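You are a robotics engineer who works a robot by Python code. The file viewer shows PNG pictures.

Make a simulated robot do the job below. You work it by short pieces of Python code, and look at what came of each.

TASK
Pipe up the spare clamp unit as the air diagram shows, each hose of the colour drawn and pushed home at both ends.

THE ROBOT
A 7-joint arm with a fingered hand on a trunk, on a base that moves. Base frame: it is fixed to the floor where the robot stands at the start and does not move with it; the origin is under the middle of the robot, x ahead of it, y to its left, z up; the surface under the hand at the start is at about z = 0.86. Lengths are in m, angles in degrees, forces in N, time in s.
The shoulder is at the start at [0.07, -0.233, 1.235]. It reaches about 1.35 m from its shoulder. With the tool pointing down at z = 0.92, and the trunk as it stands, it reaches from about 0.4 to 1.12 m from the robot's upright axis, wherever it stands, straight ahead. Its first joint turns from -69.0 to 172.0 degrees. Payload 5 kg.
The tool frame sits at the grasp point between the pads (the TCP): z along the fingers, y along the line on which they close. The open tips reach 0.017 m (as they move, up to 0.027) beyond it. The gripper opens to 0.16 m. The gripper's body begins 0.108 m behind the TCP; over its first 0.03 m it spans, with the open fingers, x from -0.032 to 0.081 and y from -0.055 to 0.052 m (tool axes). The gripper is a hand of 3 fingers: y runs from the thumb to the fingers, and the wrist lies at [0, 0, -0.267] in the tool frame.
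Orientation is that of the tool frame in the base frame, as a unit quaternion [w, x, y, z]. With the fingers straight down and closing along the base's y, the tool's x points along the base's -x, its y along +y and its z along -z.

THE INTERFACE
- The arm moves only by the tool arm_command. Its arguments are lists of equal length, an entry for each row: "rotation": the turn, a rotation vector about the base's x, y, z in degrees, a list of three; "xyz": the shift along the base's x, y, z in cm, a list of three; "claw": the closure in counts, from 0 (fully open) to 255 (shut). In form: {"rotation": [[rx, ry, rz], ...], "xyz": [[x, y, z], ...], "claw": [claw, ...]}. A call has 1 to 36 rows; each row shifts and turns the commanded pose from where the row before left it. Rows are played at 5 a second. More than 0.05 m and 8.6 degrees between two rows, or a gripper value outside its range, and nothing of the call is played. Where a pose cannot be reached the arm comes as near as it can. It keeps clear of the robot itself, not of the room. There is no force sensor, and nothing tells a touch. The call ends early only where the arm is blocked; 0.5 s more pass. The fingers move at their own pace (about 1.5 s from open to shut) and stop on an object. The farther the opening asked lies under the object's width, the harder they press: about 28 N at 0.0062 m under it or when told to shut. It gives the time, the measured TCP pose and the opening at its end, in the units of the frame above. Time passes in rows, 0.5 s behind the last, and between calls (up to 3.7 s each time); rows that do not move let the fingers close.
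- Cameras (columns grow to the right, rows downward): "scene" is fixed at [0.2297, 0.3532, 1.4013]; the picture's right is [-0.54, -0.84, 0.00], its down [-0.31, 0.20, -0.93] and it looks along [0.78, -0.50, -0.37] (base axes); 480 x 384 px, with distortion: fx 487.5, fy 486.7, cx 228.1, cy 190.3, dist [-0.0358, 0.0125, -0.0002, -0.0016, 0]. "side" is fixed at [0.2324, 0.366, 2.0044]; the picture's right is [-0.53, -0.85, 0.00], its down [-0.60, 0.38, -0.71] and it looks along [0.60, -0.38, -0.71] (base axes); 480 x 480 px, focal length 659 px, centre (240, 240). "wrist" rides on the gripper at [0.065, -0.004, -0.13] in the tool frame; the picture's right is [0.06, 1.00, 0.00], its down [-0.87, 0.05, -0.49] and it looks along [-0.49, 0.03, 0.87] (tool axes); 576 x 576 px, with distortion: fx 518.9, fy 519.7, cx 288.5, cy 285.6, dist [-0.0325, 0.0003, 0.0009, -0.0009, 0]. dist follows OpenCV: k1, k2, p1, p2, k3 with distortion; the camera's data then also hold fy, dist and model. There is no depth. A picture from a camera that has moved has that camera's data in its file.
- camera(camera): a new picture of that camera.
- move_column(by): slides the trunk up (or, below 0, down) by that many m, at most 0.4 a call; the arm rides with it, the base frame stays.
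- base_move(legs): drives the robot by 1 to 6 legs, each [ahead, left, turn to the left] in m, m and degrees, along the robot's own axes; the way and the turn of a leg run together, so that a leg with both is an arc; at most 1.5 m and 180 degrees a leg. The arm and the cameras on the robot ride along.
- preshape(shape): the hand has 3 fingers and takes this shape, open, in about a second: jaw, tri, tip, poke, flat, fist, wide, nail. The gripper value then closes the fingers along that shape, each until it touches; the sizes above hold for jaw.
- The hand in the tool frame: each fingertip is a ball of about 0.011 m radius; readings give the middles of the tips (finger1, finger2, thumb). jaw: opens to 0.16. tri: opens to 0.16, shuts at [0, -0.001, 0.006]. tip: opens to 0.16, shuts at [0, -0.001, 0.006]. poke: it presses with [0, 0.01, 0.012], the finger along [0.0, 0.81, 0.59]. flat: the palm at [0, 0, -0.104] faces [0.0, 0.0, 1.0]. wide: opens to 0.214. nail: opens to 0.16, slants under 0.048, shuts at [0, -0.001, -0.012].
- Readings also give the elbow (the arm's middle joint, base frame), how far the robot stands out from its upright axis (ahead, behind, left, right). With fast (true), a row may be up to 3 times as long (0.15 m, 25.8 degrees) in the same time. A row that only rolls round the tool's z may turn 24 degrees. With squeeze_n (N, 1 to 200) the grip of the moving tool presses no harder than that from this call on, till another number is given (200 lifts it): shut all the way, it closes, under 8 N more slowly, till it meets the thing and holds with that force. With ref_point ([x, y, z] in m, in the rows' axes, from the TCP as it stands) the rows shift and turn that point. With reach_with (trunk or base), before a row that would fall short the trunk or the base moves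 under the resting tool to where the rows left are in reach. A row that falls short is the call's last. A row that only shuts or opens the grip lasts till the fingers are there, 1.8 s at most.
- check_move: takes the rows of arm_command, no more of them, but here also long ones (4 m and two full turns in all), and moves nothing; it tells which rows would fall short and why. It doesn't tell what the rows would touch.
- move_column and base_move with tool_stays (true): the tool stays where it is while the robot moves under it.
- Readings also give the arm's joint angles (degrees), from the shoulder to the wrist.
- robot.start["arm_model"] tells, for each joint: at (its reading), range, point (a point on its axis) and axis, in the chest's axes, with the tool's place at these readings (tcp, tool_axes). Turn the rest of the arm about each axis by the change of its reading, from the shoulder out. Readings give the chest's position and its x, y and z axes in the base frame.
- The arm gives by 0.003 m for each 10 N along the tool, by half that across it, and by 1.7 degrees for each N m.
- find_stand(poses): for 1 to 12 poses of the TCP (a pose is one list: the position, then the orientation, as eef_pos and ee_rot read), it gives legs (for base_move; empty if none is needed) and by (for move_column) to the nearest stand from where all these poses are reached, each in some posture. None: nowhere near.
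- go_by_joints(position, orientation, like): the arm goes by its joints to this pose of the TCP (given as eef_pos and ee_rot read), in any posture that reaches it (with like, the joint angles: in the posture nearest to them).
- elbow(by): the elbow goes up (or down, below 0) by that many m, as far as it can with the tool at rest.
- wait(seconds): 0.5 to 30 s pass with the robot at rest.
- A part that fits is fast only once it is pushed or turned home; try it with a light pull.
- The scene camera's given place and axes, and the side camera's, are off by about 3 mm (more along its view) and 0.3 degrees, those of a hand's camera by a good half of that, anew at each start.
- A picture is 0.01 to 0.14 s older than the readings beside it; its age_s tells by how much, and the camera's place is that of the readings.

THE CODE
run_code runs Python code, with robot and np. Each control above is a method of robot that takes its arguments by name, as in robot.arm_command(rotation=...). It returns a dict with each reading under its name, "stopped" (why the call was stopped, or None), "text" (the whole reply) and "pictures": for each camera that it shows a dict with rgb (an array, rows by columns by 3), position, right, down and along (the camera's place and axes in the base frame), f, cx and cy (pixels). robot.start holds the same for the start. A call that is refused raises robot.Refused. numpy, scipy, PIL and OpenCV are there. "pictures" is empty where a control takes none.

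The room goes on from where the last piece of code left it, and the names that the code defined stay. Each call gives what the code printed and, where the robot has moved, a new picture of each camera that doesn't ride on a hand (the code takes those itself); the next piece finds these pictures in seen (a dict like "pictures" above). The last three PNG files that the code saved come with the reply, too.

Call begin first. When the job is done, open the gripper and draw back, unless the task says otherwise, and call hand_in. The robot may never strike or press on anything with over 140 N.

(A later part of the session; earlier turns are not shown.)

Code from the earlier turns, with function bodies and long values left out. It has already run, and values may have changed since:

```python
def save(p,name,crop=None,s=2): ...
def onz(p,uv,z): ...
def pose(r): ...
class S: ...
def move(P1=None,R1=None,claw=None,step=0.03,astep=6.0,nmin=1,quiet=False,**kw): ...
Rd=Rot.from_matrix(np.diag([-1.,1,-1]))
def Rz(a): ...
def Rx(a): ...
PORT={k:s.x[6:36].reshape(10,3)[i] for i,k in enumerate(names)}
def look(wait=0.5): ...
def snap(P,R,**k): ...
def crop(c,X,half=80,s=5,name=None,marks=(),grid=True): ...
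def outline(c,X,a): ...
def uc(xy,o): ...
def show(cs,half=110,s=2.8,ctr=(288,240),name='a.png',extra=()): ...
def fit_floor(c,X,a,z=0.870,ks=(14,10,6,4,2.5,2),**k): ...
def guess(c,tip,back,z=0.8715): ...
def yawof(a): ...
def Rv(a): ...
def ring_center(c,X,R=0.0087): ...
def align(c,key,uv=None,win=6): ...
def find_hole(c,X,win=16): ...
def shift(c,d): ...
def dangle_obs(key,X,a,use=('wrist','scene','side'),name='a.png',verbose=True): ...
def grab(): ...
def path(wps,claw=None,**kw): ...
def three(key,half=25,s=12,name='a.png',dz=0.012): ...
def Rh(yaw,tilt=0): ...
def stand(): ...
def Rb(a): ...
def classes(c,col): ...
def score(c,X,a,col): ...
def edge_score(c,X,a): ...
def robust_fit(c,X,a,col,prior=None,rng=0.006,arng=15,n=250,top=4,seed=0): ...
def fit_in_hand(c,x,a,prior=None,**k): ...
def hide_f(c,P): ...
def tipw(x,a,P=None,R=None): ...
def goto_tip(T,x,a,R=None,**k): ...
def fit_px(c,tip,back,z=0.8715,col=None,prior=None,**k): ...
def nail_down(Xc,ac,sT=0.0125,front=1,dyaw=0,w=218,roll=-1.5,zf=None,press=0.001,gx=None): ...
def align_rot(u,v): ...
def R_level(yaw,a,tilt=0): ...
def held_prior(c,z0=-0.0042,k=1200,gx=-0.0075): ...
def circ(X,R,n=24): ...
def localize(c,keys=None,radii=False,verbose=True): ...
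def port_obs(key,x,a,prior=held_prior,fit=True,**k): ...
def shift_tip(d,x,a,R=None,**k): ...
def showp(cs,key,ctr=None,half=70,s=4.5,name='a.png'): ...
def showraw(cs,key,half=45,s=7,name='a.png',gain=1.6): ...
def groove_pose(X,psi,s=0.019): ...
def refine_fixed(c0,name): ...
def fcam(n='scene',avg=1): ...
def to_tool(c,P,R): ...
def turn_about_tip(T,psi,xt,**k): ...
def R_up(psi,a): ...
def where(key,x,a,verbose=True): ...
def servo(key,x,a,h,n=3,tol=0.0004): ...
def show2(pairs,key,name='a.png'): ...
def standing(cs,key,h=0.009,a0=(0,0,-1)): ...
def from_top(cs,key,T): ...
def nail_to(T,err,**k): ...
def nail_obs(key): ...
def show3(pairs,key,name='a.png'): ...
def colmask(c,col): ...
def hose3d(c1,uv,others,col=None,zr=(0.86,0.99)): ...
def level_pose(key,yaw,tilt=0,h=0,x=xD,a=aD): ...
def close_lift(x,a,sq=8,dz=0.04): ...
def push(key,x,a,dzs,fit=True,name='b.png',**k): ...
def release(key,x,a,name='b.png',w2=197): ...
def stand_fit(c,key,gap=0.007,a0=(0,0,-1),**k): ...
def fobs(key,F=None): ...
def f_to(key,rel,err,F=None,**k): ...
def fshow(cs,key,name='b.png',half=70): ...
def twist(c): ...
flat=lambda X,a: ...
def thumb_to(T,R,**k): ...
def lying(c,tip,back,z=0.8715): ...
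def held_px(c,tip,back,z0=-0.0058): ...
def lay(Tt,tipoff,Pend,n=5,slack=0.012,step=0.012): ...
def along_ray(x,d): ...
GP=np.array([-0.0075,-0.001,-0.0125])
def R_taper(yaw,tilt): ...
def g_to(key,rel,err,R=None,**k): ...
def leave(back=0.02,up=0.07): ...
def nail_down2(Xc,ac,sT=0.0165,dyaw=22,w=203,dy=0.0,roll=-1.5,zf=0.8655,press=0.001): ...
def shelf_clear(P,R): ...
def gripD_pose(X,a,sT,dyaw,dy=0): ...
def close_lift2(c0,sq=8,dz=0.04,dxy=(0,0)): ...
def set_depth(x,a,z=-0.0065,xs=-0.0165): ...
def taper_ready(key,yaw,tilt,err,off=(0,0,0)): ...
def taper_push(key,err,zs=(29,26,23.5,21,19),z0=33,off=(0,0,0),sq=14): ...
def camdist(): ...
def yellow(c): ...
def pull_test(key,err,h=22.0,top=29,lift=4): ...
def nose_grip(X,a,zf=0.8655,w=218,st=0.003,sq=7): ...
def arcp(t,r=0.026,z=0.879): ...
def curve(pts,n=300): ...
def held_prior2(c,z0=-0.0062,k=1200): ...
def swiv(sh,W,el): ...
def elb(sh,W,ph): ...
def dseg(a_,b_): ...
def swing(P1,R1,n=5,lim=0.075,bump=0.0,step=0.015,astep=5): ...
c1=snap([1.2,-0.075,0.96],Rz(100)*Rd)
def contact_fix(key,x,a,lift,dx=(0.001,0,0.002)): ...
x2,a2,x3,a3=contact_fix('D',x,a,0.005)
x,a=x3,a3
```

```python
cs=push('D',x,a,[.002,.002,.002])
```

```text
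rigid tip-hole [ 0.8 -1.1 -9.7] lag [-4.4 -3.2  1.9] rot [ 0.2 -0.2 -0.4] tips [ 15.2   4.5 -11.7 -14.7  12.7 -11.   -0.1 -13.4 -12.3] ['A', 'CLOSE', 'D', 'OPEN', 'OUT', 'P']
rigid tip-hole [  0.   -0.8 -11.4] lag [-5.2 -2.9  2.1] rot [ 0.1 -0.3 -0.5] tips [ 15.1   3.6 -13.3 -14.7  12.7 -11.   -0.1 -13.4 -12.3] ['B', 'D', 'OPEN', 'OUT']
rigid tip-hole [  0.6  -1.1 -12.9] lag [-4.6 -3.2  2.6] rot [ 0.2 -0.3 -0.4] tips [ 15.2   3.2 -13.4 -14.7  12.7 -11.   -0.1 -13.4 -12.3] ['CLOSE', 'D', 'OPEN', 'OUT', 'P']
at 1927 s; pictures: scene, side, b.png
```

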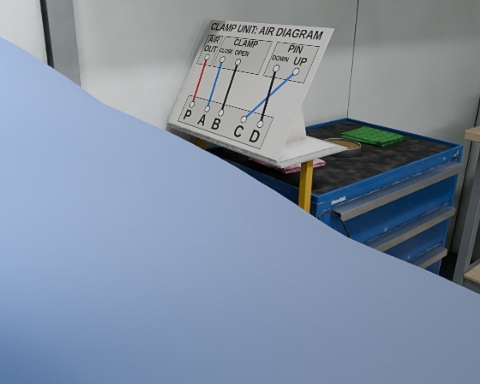

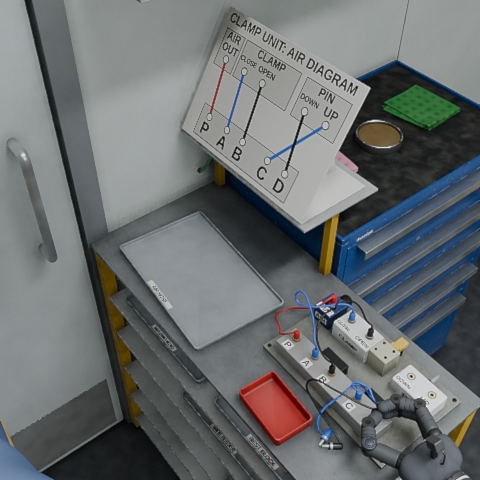

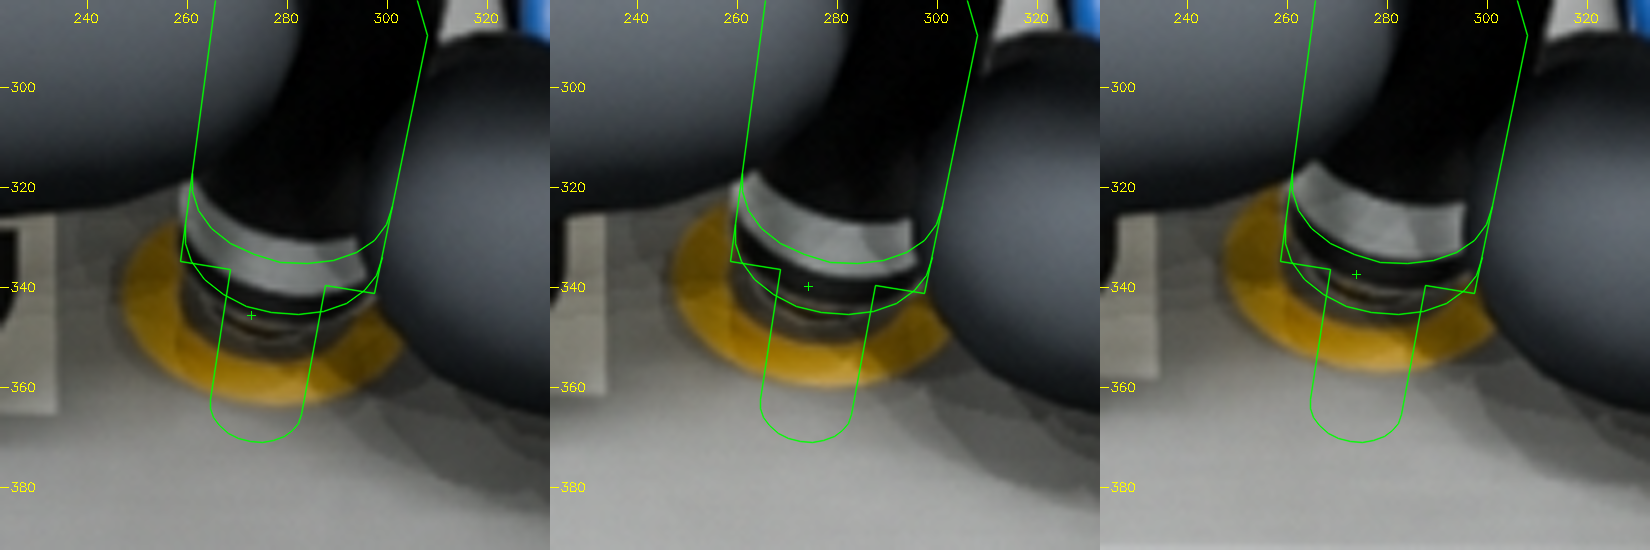

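```python
move(S.P+[0,0,0.004],step=0.002,quiet=True)
cs=release('D',x,a,name='a.png')
stand_fit(cs[1],'D',0.004)
err=taper_ready('D',0,4,np.array([-0.0048,-0.0024,-0.0015])); print(err,camdist())
```

```text
[ 15.6  17.9 -12.6 -15.1  17.9 -12.4  -0.1 -18.8 -12.6]
[ 15.   28.4 -11.2 -14.4  28.7 -11.9   0.5 -30.6 -13. ]
D gap mm 8.1 top rel [-6.5 -0.8 33.9] lean 7.0 score 3.63
pad rel port [-0.5 -0.2 37.6] lag [-5.3 -2.6 -1.9] f2 [-14.4  28.7 -11.9] ['B', 'C', 'D', 'DOWN']
pad rel port [ 0.3 -0.5 34.3] lag [-5.1 -3.2 -1.1] f2 [-15.   21.8 -10.7] ['B', 'D', 'DOWN']
[-0.0052 -0.0029 -0.0015] (np.float64(0.146), array([0.1931, 0.2205, 1.2525]))
at 1938 s; pictures: scene, side, a.png, b.png
```

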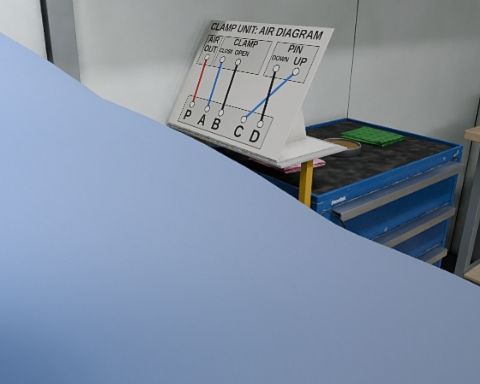

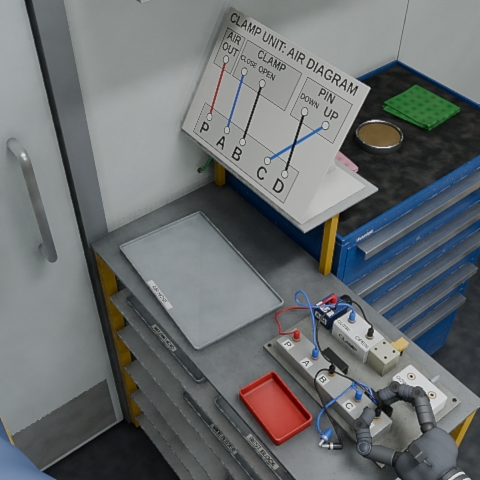

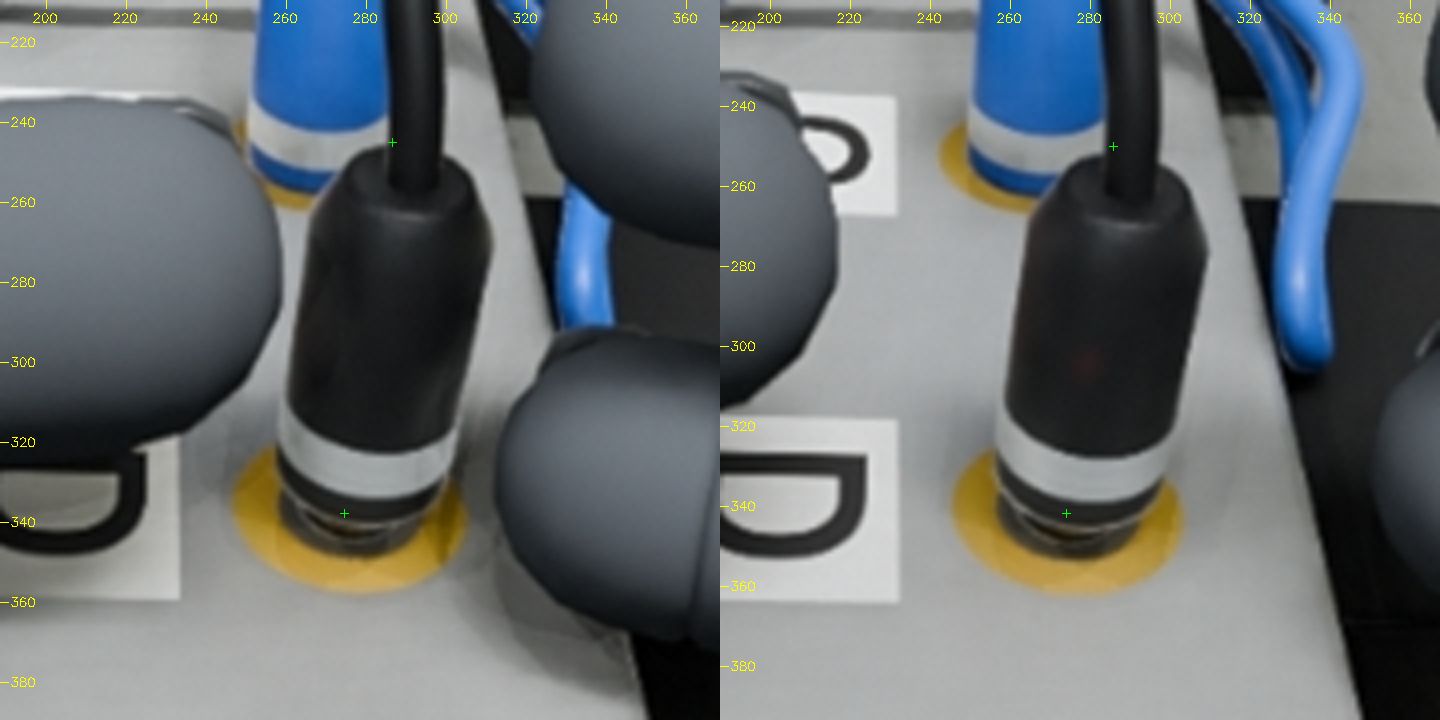

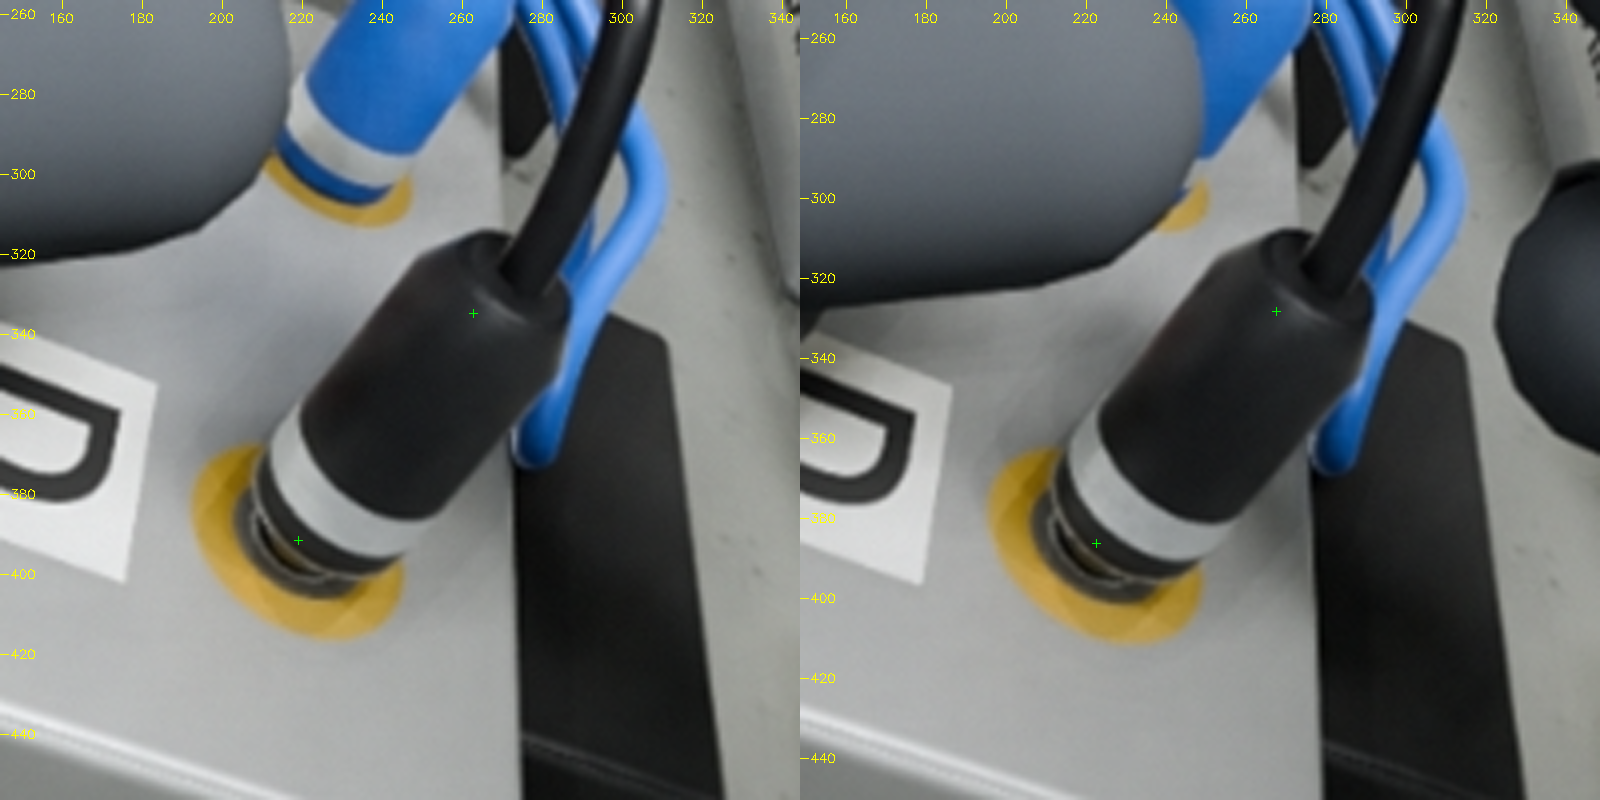

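```python
g_to('D',[-1,-0.3,34.8],err,step=0.003)
move(claw=255,squeeze_n=20,quiet=True); robot.wait(seconds=1.2)
cs=[fobs('D',GP)]
for z in [31,28.5,26.5,24.5]:
    g_to('D',[-1,0,z],err,step=0.002); cs.append(fobs('D',GP))
fshow(cs,'D')
```

```text
pad rel port [ 0.6 -0.8 34.4] lag [-3.5 -3.5 -1.9] f2 [-15.1   9.6 -11.9] ['B', 'D']
pad rel port [ 0.5 -0.9 33.2] lag [-3.7 -3.8  0.7] f2 [-15.1   9.6 -11.9] ['B', 'D']
pad rel port [ 0.4 -0.2 30. ] lag [-3.8 -3.1  0.1] f2 [-15.1   9.6 -11.9] ['B', 'D']
pad rel port [ 1.2 -0.4 28.9] lag [-2.9 -3.3  0.9] f2 [-15.1   9.6 -11.9] ['B', 'D']
pad rel port [ 1.1 -0.1 28.4] lag [-3.  -3.   2.3] f2 [-14.2   9.9 -11.8] ['B', 'D']
at 1945 s; pictures: scene, side, b.png
```

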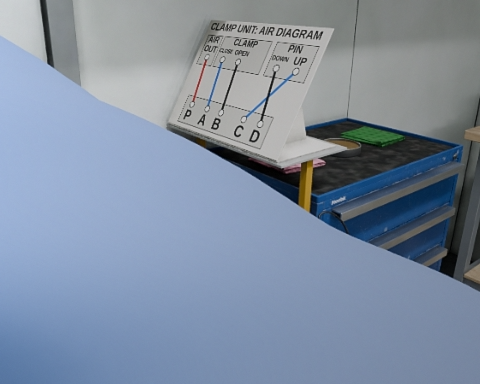

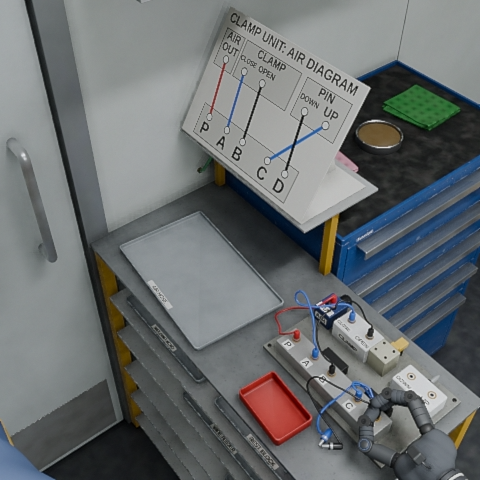

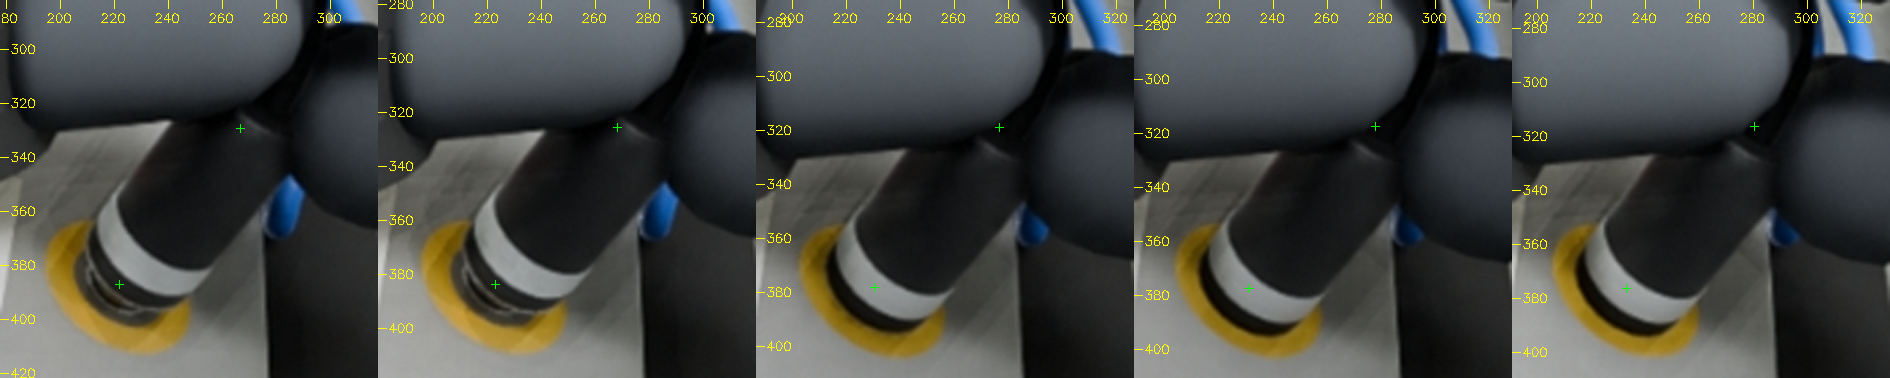

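```python
pull_test('D',err)
leave(back=0.06,up=0.12)
swing([0.60,-0.12,1.10],Rz(-100)*Rd,n=8)
c1=snap([0.61,-0.07,1.08],Rz(-100)*Rd,claw=60)
crop(c1,(288,240),240,2,name='a.png');
```

```text
pad rel port [ 1.   0.2 22.4] lag [-4.2 -2.8 -1.1] f2 [-14.9  13.2 -10.9] ['B', 'D']
pad rel port [ 1.4  0.1 25.6] lag [-3.7 -2.8 -1.8] f2 [-14.9  12.  -10.8] ['B', 'D']
pad rel port [ 0.5 -0.5 32.3] lag [-4.7 -3.5 -1.2] f2 [-14.7  28.3 -11.6] ['B', 'C', 'D', 'DOWN', 'OPEN']
D gap mm 2.5 top rel [-4.7  1.6 28.4] lean 4.6 score 3.34
[0.066] [0.1521 0.2478 1.3615]
Traceback (most recent call last):
  File "code267", line 3, in <module>
    swing([0.60,-0.12,1.10],Rz(-100)*Rd,n=8)
    ~~~~~^^^^^^^^^^^^^^^^^^^^^^^^^^^^^^^^^^^
  File "code245", line 6, in swing
    if d<lim: print(out,el); raise RuntimeError('near camera')
                             ^^^^^^^^^^^^^^^^^^^^^^^^^^^^^^^^^
RuntimeError: near camera
at 1967 s; pictures: scene, side, b.png
```

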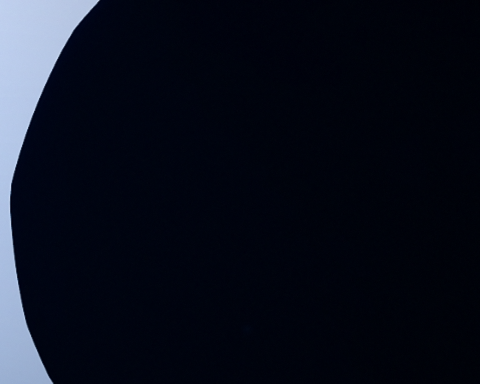

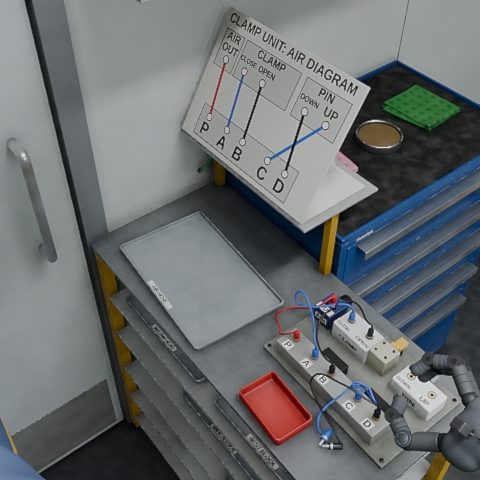

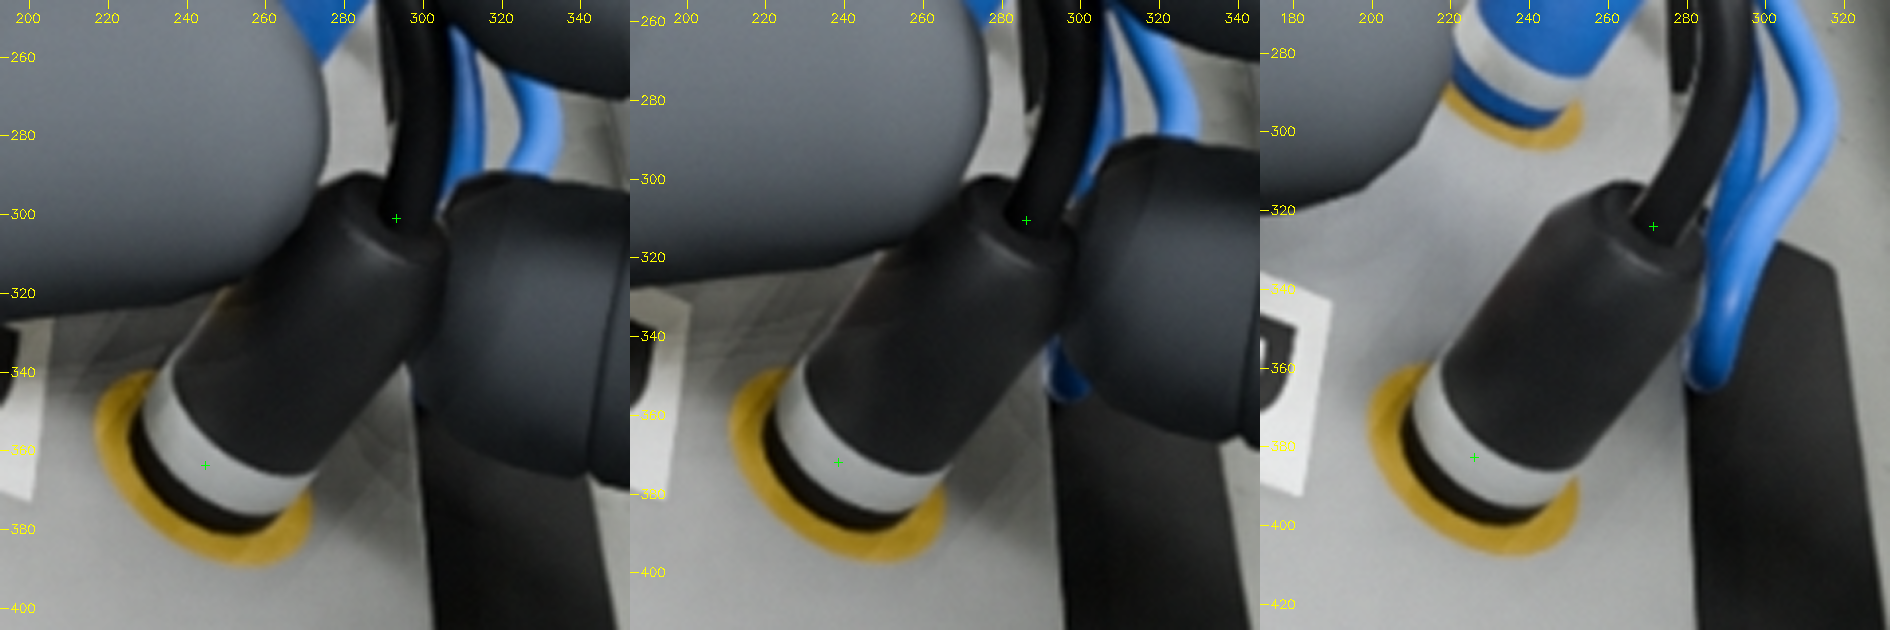

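```python
print(S.P)
move(S.P+[0.0,-0.09,0.02],step=0.015,quiet=True); print(camdist())
swing([0.60,-0.22,1.12],Rz(-100)*Rd,n=7)
c1=snap([0.61,-0.07,1.10],Rz(-100)*Rd,claw=60); print(camdist())
crop(c1,(288,240),240,2,name='a.png');
```

```text
[ 0.589  -0.169   1.0884]
(np.float64(0.128), array([0.194 , 0.1766, 1.3631]))
camdist [0.145, 0.168, 0.193, 0.216, 0.24, 0.261, 0.284] [119.3, 45.1, -128.4, 102.5, -69.0, 16.0, 69.2]
 t 1977.7 P [ 0.6092 -0.0719  1.1028] err mm [-0.8 -1.9  2.8] rot err [-0.3 -0.2 -0.4] w 0.1196 stop None q [121.0, 52.9, -127.5, 123.9, -70.0, 8.2, 82.0]
(np.float64(0.24), array([0.2597, 0.1293, 1.5994]))
at 1978 s; pictures: scene, side, a.png
```

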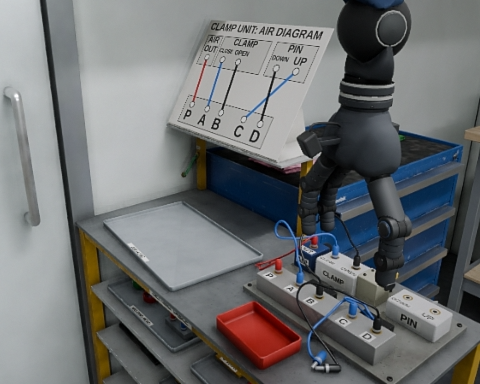

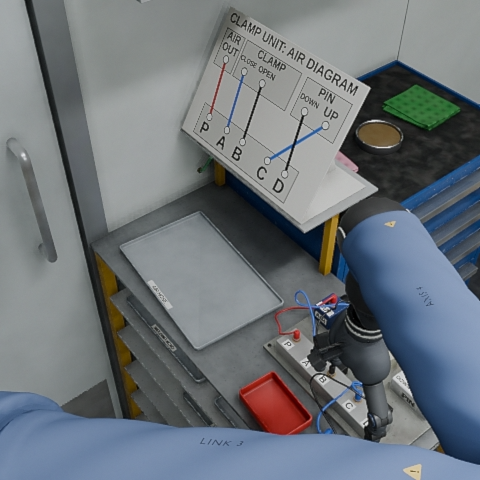

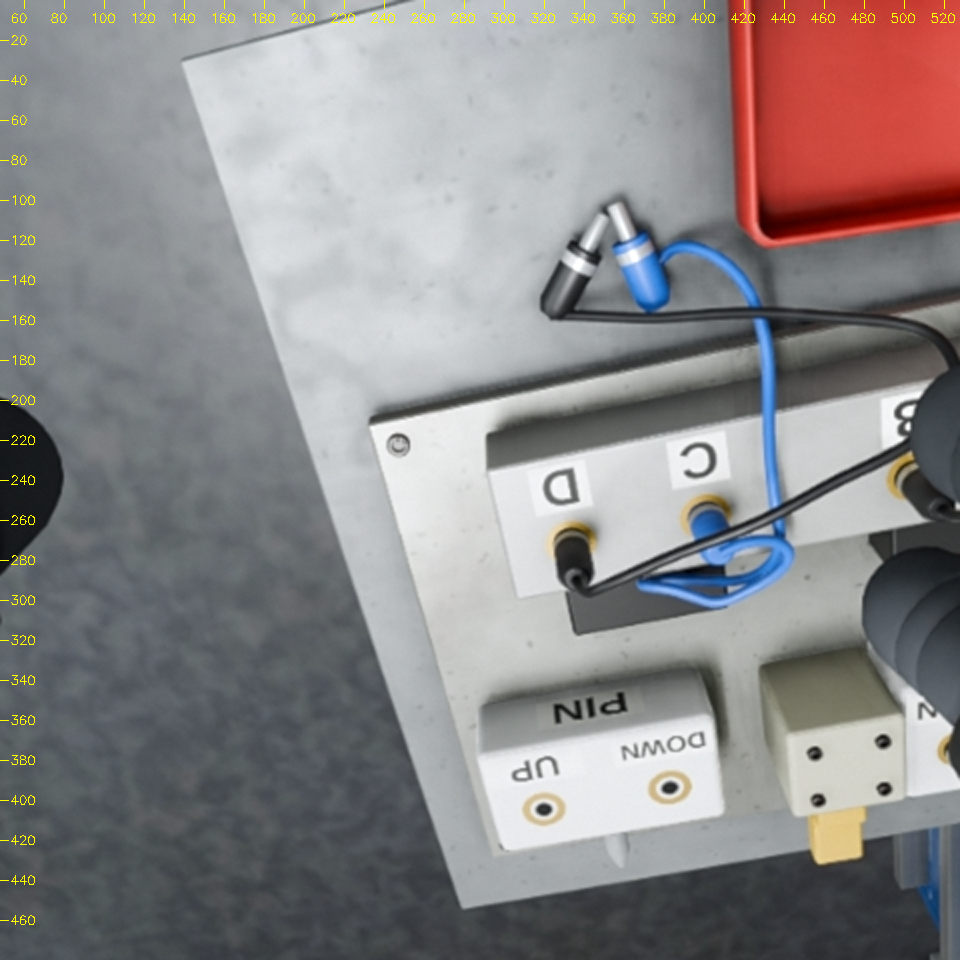

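```python
move([0.61,-0.06,1.04],Rz(-20)*Rd,quiet=True)
c1=snap([0.62,-0.08,0.97],Rz(-20)*Rd,quiet=True)
c2=snap([0.615,-0.07,0.97],Rz(50)*Rd,quiet=True); print(camdist(),S.last['joint angles'])
save(np.hstack([crop(v,[0.645,-0.1,0.87],130,3.4) for v in (c1,c2)]),'a.png',s=1)
```

```text
(np.float64(0.224), array([0.2646, 0.0926, 1.5093])) [104.9, 52.7, -123.8, 119.9, -66.9, -2.8, -70.3]
at 1987 s; pictures: scene, side, a.png
```

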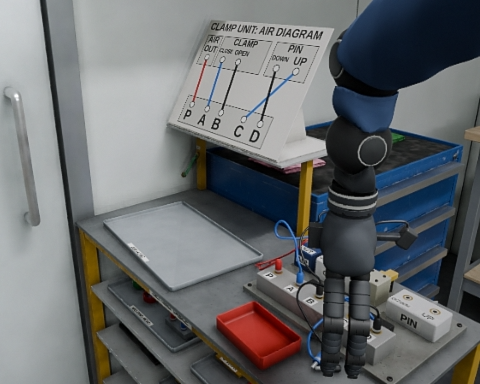

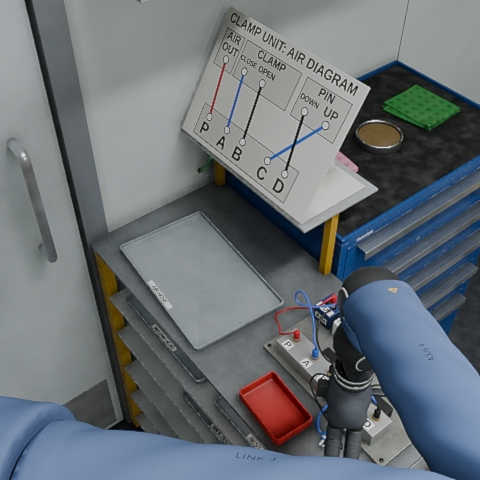

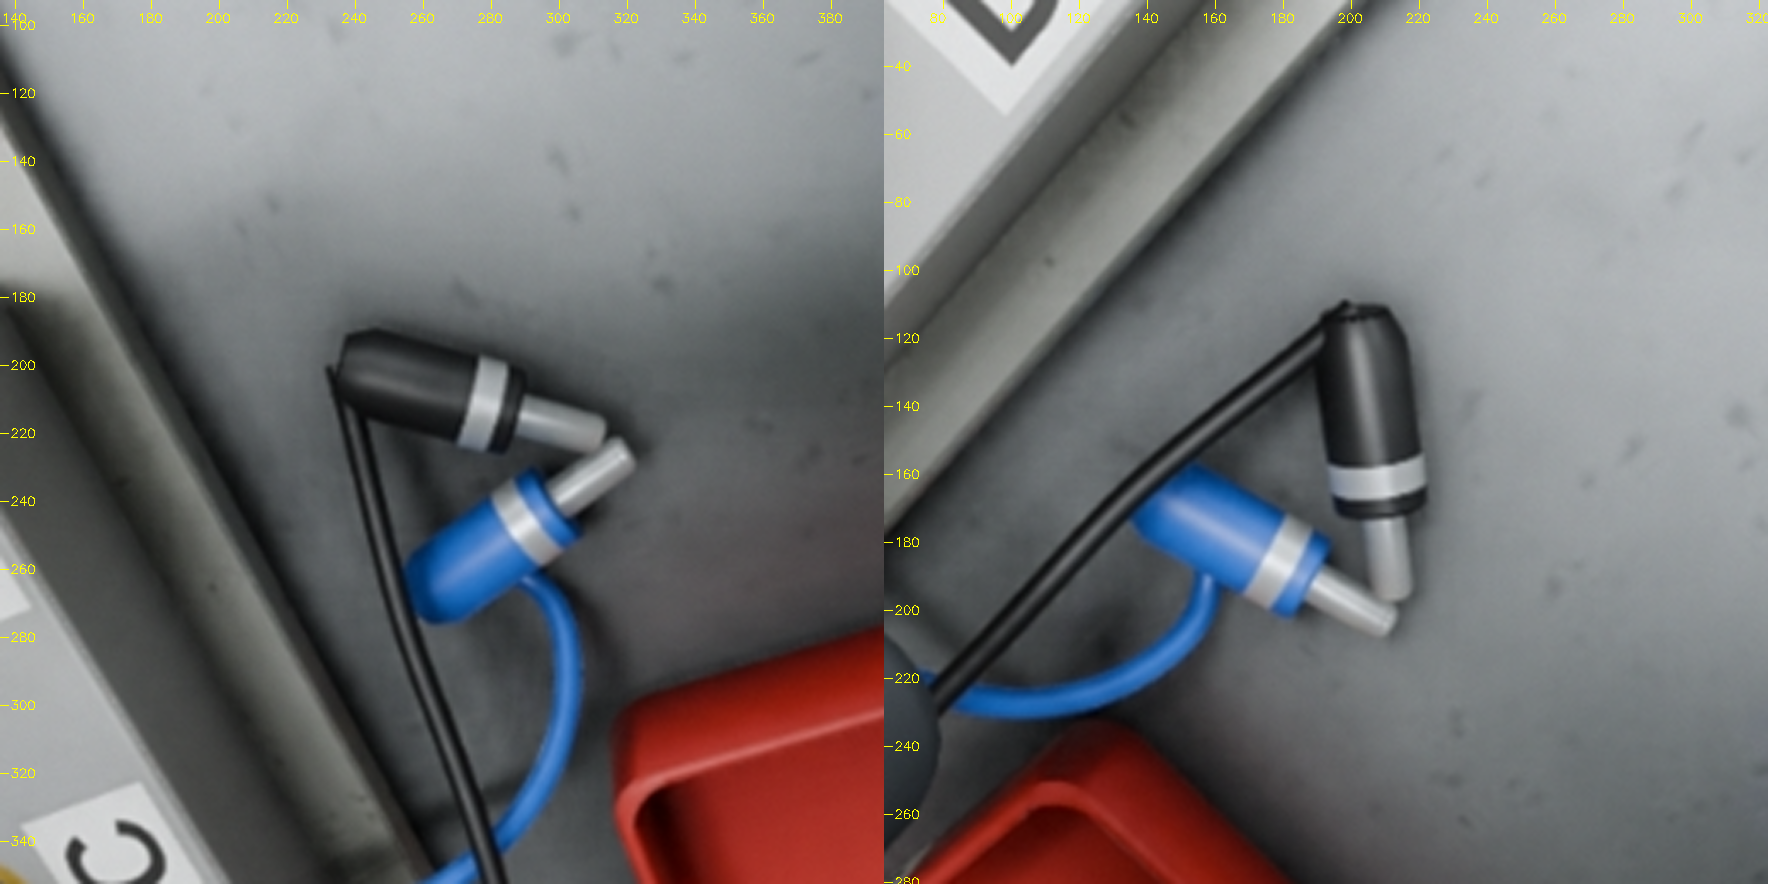

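```python
X,a=lying(c2,(212,196),(203,112),z=0.8665); n=np.array([-a[1],a[0],0])
S.col='blue'; Xb,ab=lying(c2,(212,203),(143,167),z=0.8665); S.col='black'
robot.preshape(shape='jaw'); S.claw=0
move(claw=90,quiet=True); c=look(1.2); TH2=c['tips'][2].copy(); print(c['tips'])
def th2(T,R,**k): return move(np.array(T)-R.apply(TH2),R,**k)
M=(X-0.012*a+Xb-0.012*ab)/2; print(M,np.linalg.norm(X-0.012*a-Xb+0.012*ab))
R=Rz(60)*Rd*Rx(-14); T0=M+[0.0015,0.0015,0]; T0[2]=0.8745
th2(T0+[0,0,0.06],R,quiet=True); th2(T0+[0,0,0.02],R,step=0.01,quiet=True)
ca=look(); P_,R_=pose(S.last); print(P_+R_.apply(ca['tips'][2])-T0, P_+R_.apply(ca['tips'][0]))
crop(ca,(200,250),170,2.6,name='a.png',marks=[M,np.array([M[0],M[1],0.8745])]);
```

```text
plug [ 0.6463 -0.0891  0.8666] [ 0.558   0.8289 -0.0401] yaw 56.0 score 4.72
plug [ 0.6606 -0.0872  0.8665] [-0.3561  0.932  -0.0681] yaw 110.9 score 5.32
[[ 0.0146  0.062   0.0061]
 [-0.0146  0.0618  0.0069]
 [-0.0001 -0.064   0.0046]]
[ 0.6525 -0.0986  0.8665] 0.02544508400748308
[-0.0017 -0.0019  0.0214] [ 0.539  -0.0502  0.9256]
at 1993 s; pictures: scene, side, a.png
```

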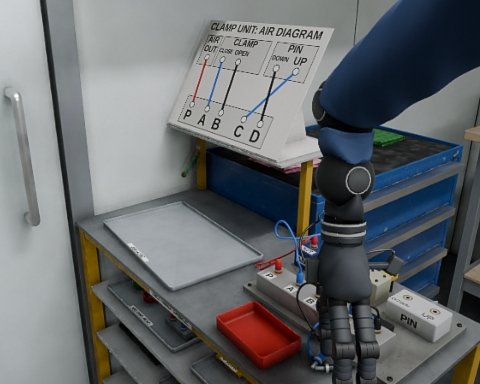

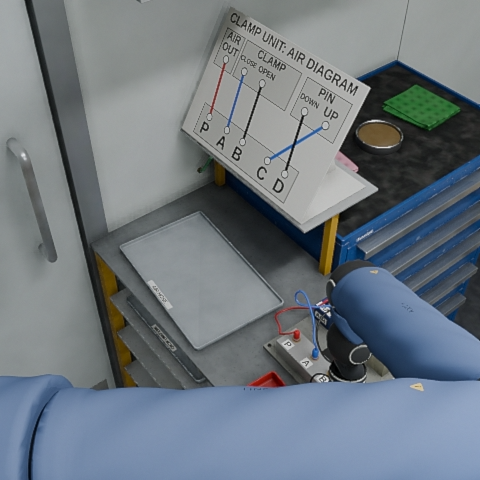

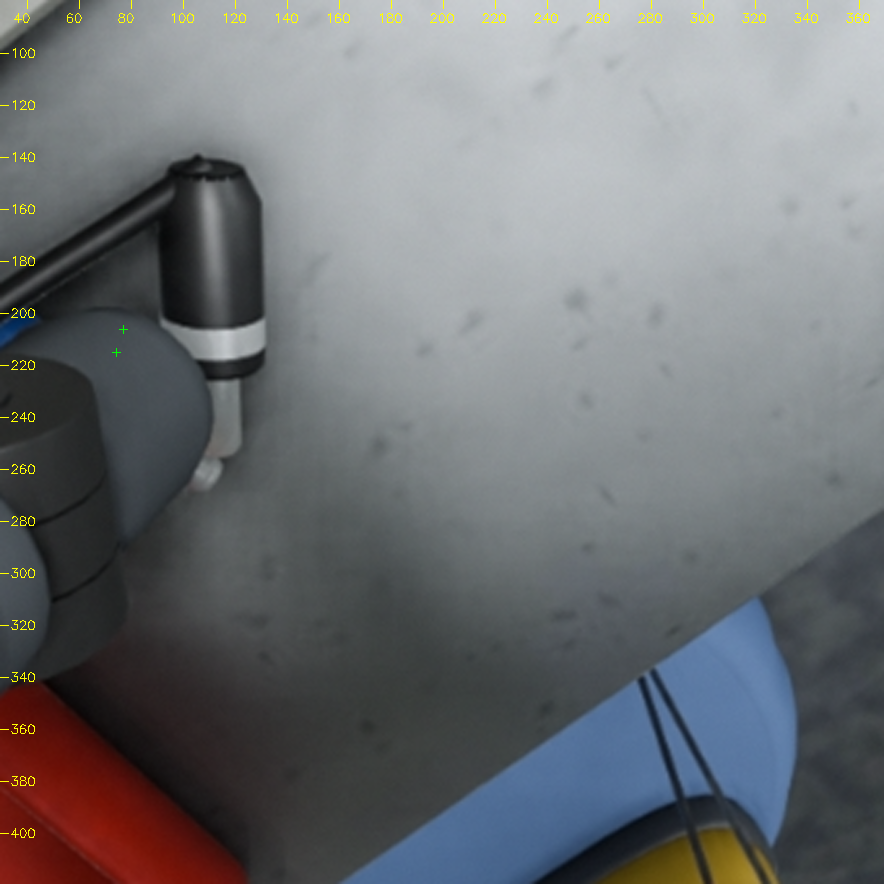

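```python
th2(T0,R,step=0.004,quiet=True); vs=[look()]
d=np.array([np.cos(np.radians(138)),np.sin(np.radians(138)),0]); T=T0.copy()
for i in range(3):
    T=T+0.015*d; th2(T,R,step=0.004,quiet=True); vs.append(look())
save(np.hstack([crop(v,(130,240),120,2) for v in vs]),'a.png',s=1); print(T)
```

```text
[ 0.6205 -0.067   0.8745]
at 2001 s; pictures: scene, side, a.png
```

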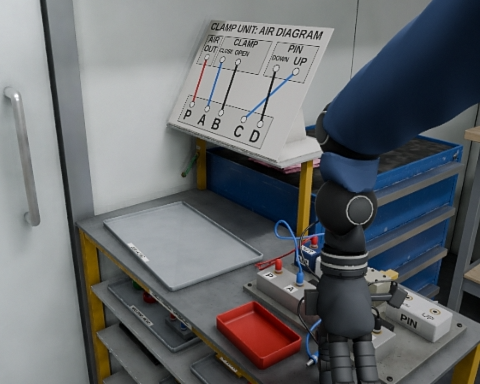

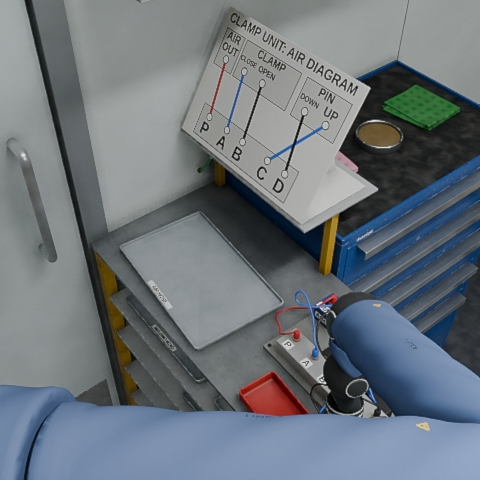

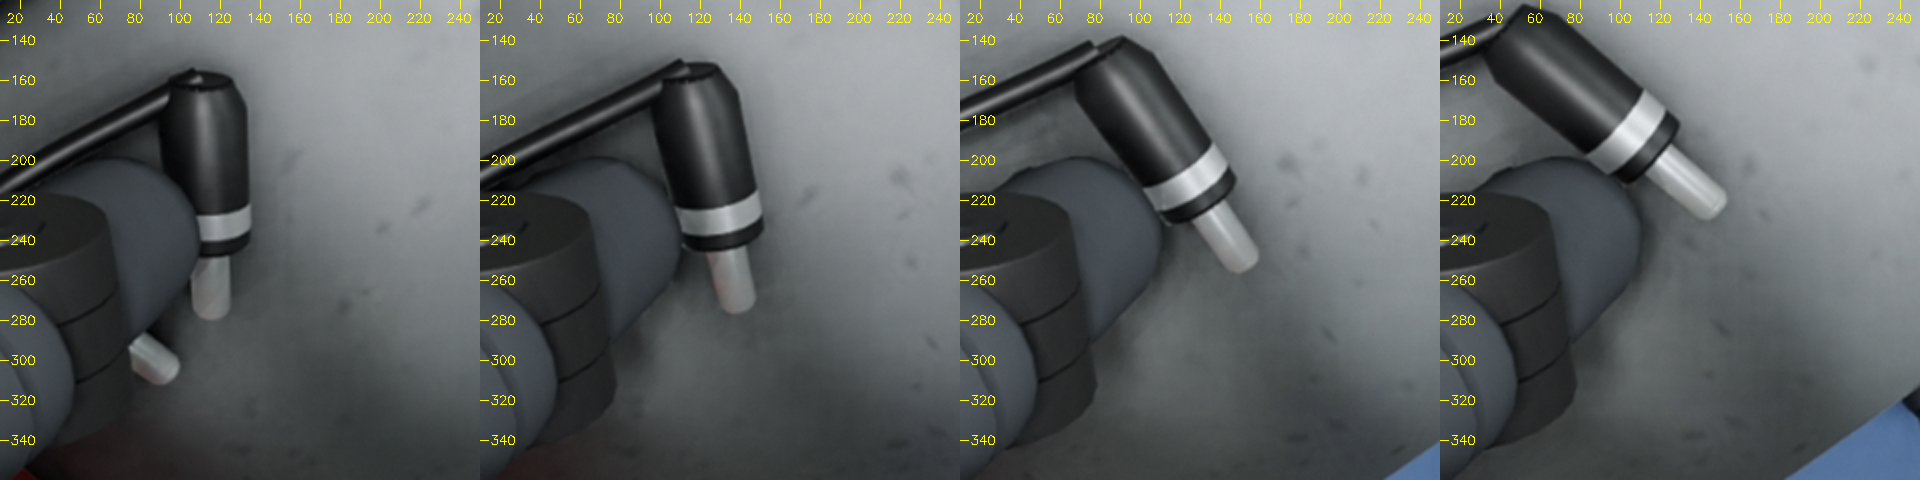

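```python
th2(T+[0.004,0.002,0.003],R,step=0.003,quiet=True); th2(T+[0.004,0.002,0.05],R,step=0.01,quiet=True)
robot.preshape(shape='nail'); S.claw=0
c1=snap([0.605,-0.075,0.95],Rz(110)*Rd); print(camdist())
crop(c1,(288,240),240,2,name='a.png');
```

```text
t 2006.1 P [ 0.6031 -0.0776  0.9506] err mm [-1.9 -2.6  0.6] rot err [ 0.1  0.3 -0.5] w 0.1599 stop None q [103.4, 52.6, -125.0, 118.2, -65.3, -4.2, -132.1]
(np.float64(0.222), array([0.261 , 0.0895, 1.4991]))
at 2007 s; pictures: scene, side, a.png
```

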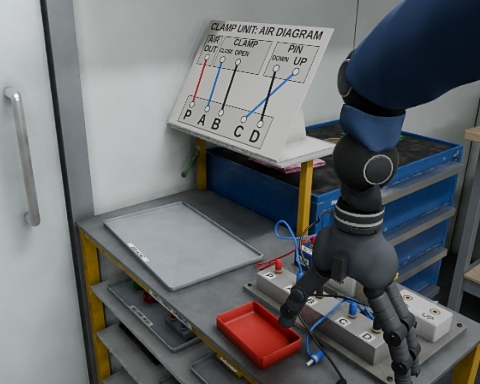

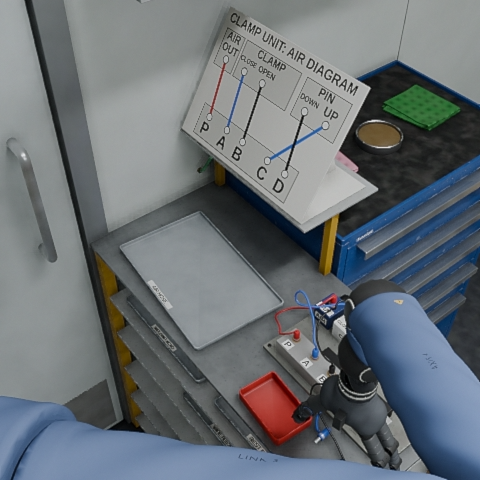

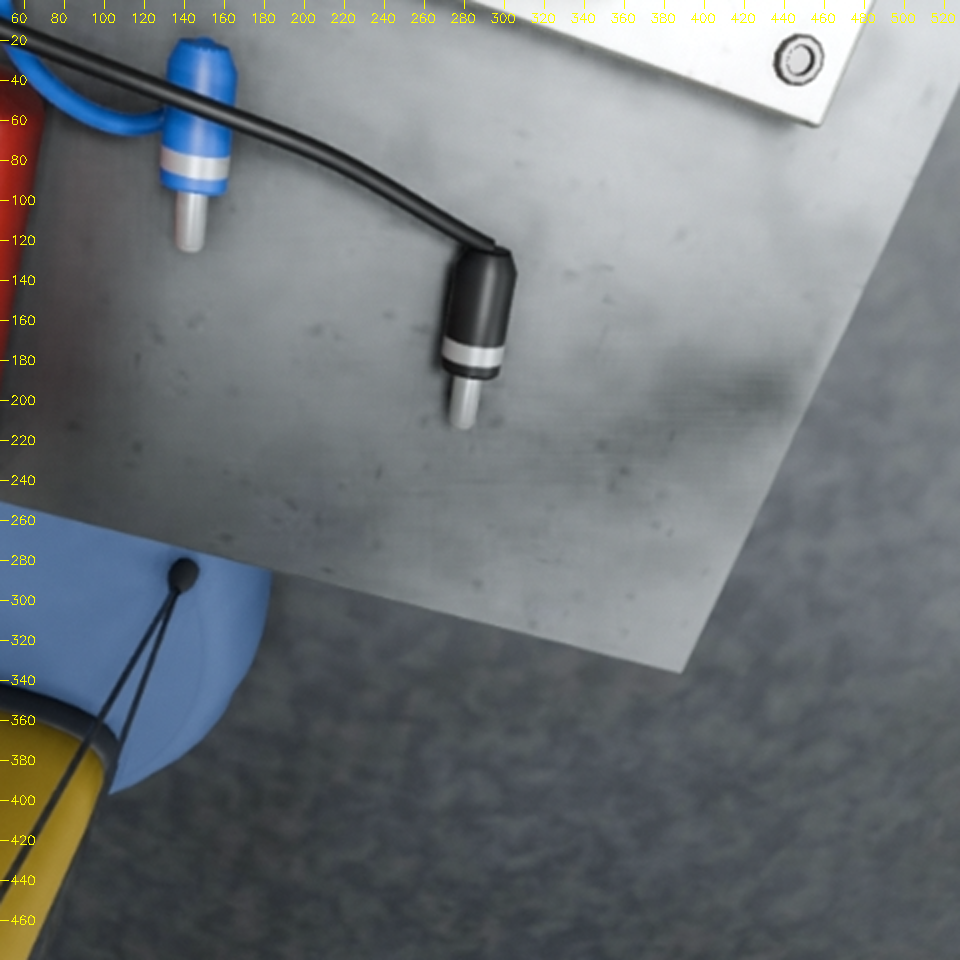

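```python
X,a=lying(c1,(279,212),(292,125),z=0.8665)
pa,pb=onz(c1,(300,8),0.869),onz(c1,(458,63),0.869); print('plate',pa,pb)
print('table corner',onz(c1,(389,336),0.8605),onz(c1,(520,55),0.8605),'blue tip',onz(c1,(143,123),0.8665),'tray',onz(c1,(68,60),0.8605))
for dyaw in (4,12):
    Gp,Rp=gripD_pose(X,a,0.016,dyaw)
    print(dyaw,[np.round((Gp+Rp.apply(p))[:2],3).tolist() for p in ([0.015,0.024,0],[0.015,0.055,0],[0,-0.055,0])])
```

```text
plug [ 0.6036 -0.0701  0.8665] [-0.2304  0.9728 -0.0239] yaw 103.3 score 4.51
plate [ 0.6239 -0.135   0.869 ] [ 0.5612 -0.1418  0.869 ]
table corner [ 0.5209 -0.0153  0.8605] [ 0.5374 -0.1544  0.8605] blue tip [ 0.6657 -0.0722  0.8665] tray [ 0.7007 -0.0827  0.8605]
4 [[0.59, -0.115], [0.56, -0.124], [0.661, -0.077]]
12 [[0.594, -0.117], [0.566, -0.13], [0.659, -0.069]]
at 2007 s; pictures: none, as the robot has not moved
```

```python
c0,x,a0=nail_down2(X,a,sT=0.016,dyaw=10,w=215,zf=0.8605); print(camdist())
```

```text
plug world [ 0.6048 -0.0728  0.8691] [-0.2494  0.9656 -0.0733] tool [-0.0212 -0.0061  0.0093] [-0.9864 -0.1497  0.0675] score 4.56
corr [ 0.0033 -0.0008  0.    ]
 t 2015.1 P [ 0.6112 -0.0947  0.8602] err mm [-1.4 -1.   0.7] rot err [-0.1 -0.1 -0.6] w 0.0249 stop None q [90.9, 49.7, -121.4, 110.6, -61.7, -11.4, -139.2]
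plug world [ 0.605  -0.0741  0.8699] [-0.256   0.962  -0.0954] tool [-0.0215 -0.0021 -0.0097] [-0.9856 -0.1432  0.0897] score 4.53
[ 0.0152  0.0235 -0.0106 -0.0153  0.0222 -0.0117  0.0008 -0.0252 -0.0128]
(np.float64(0.235), array([0.2883, 0.0678, 1.4348]))
at 2016 s; pictures: scene, side, b.png
```

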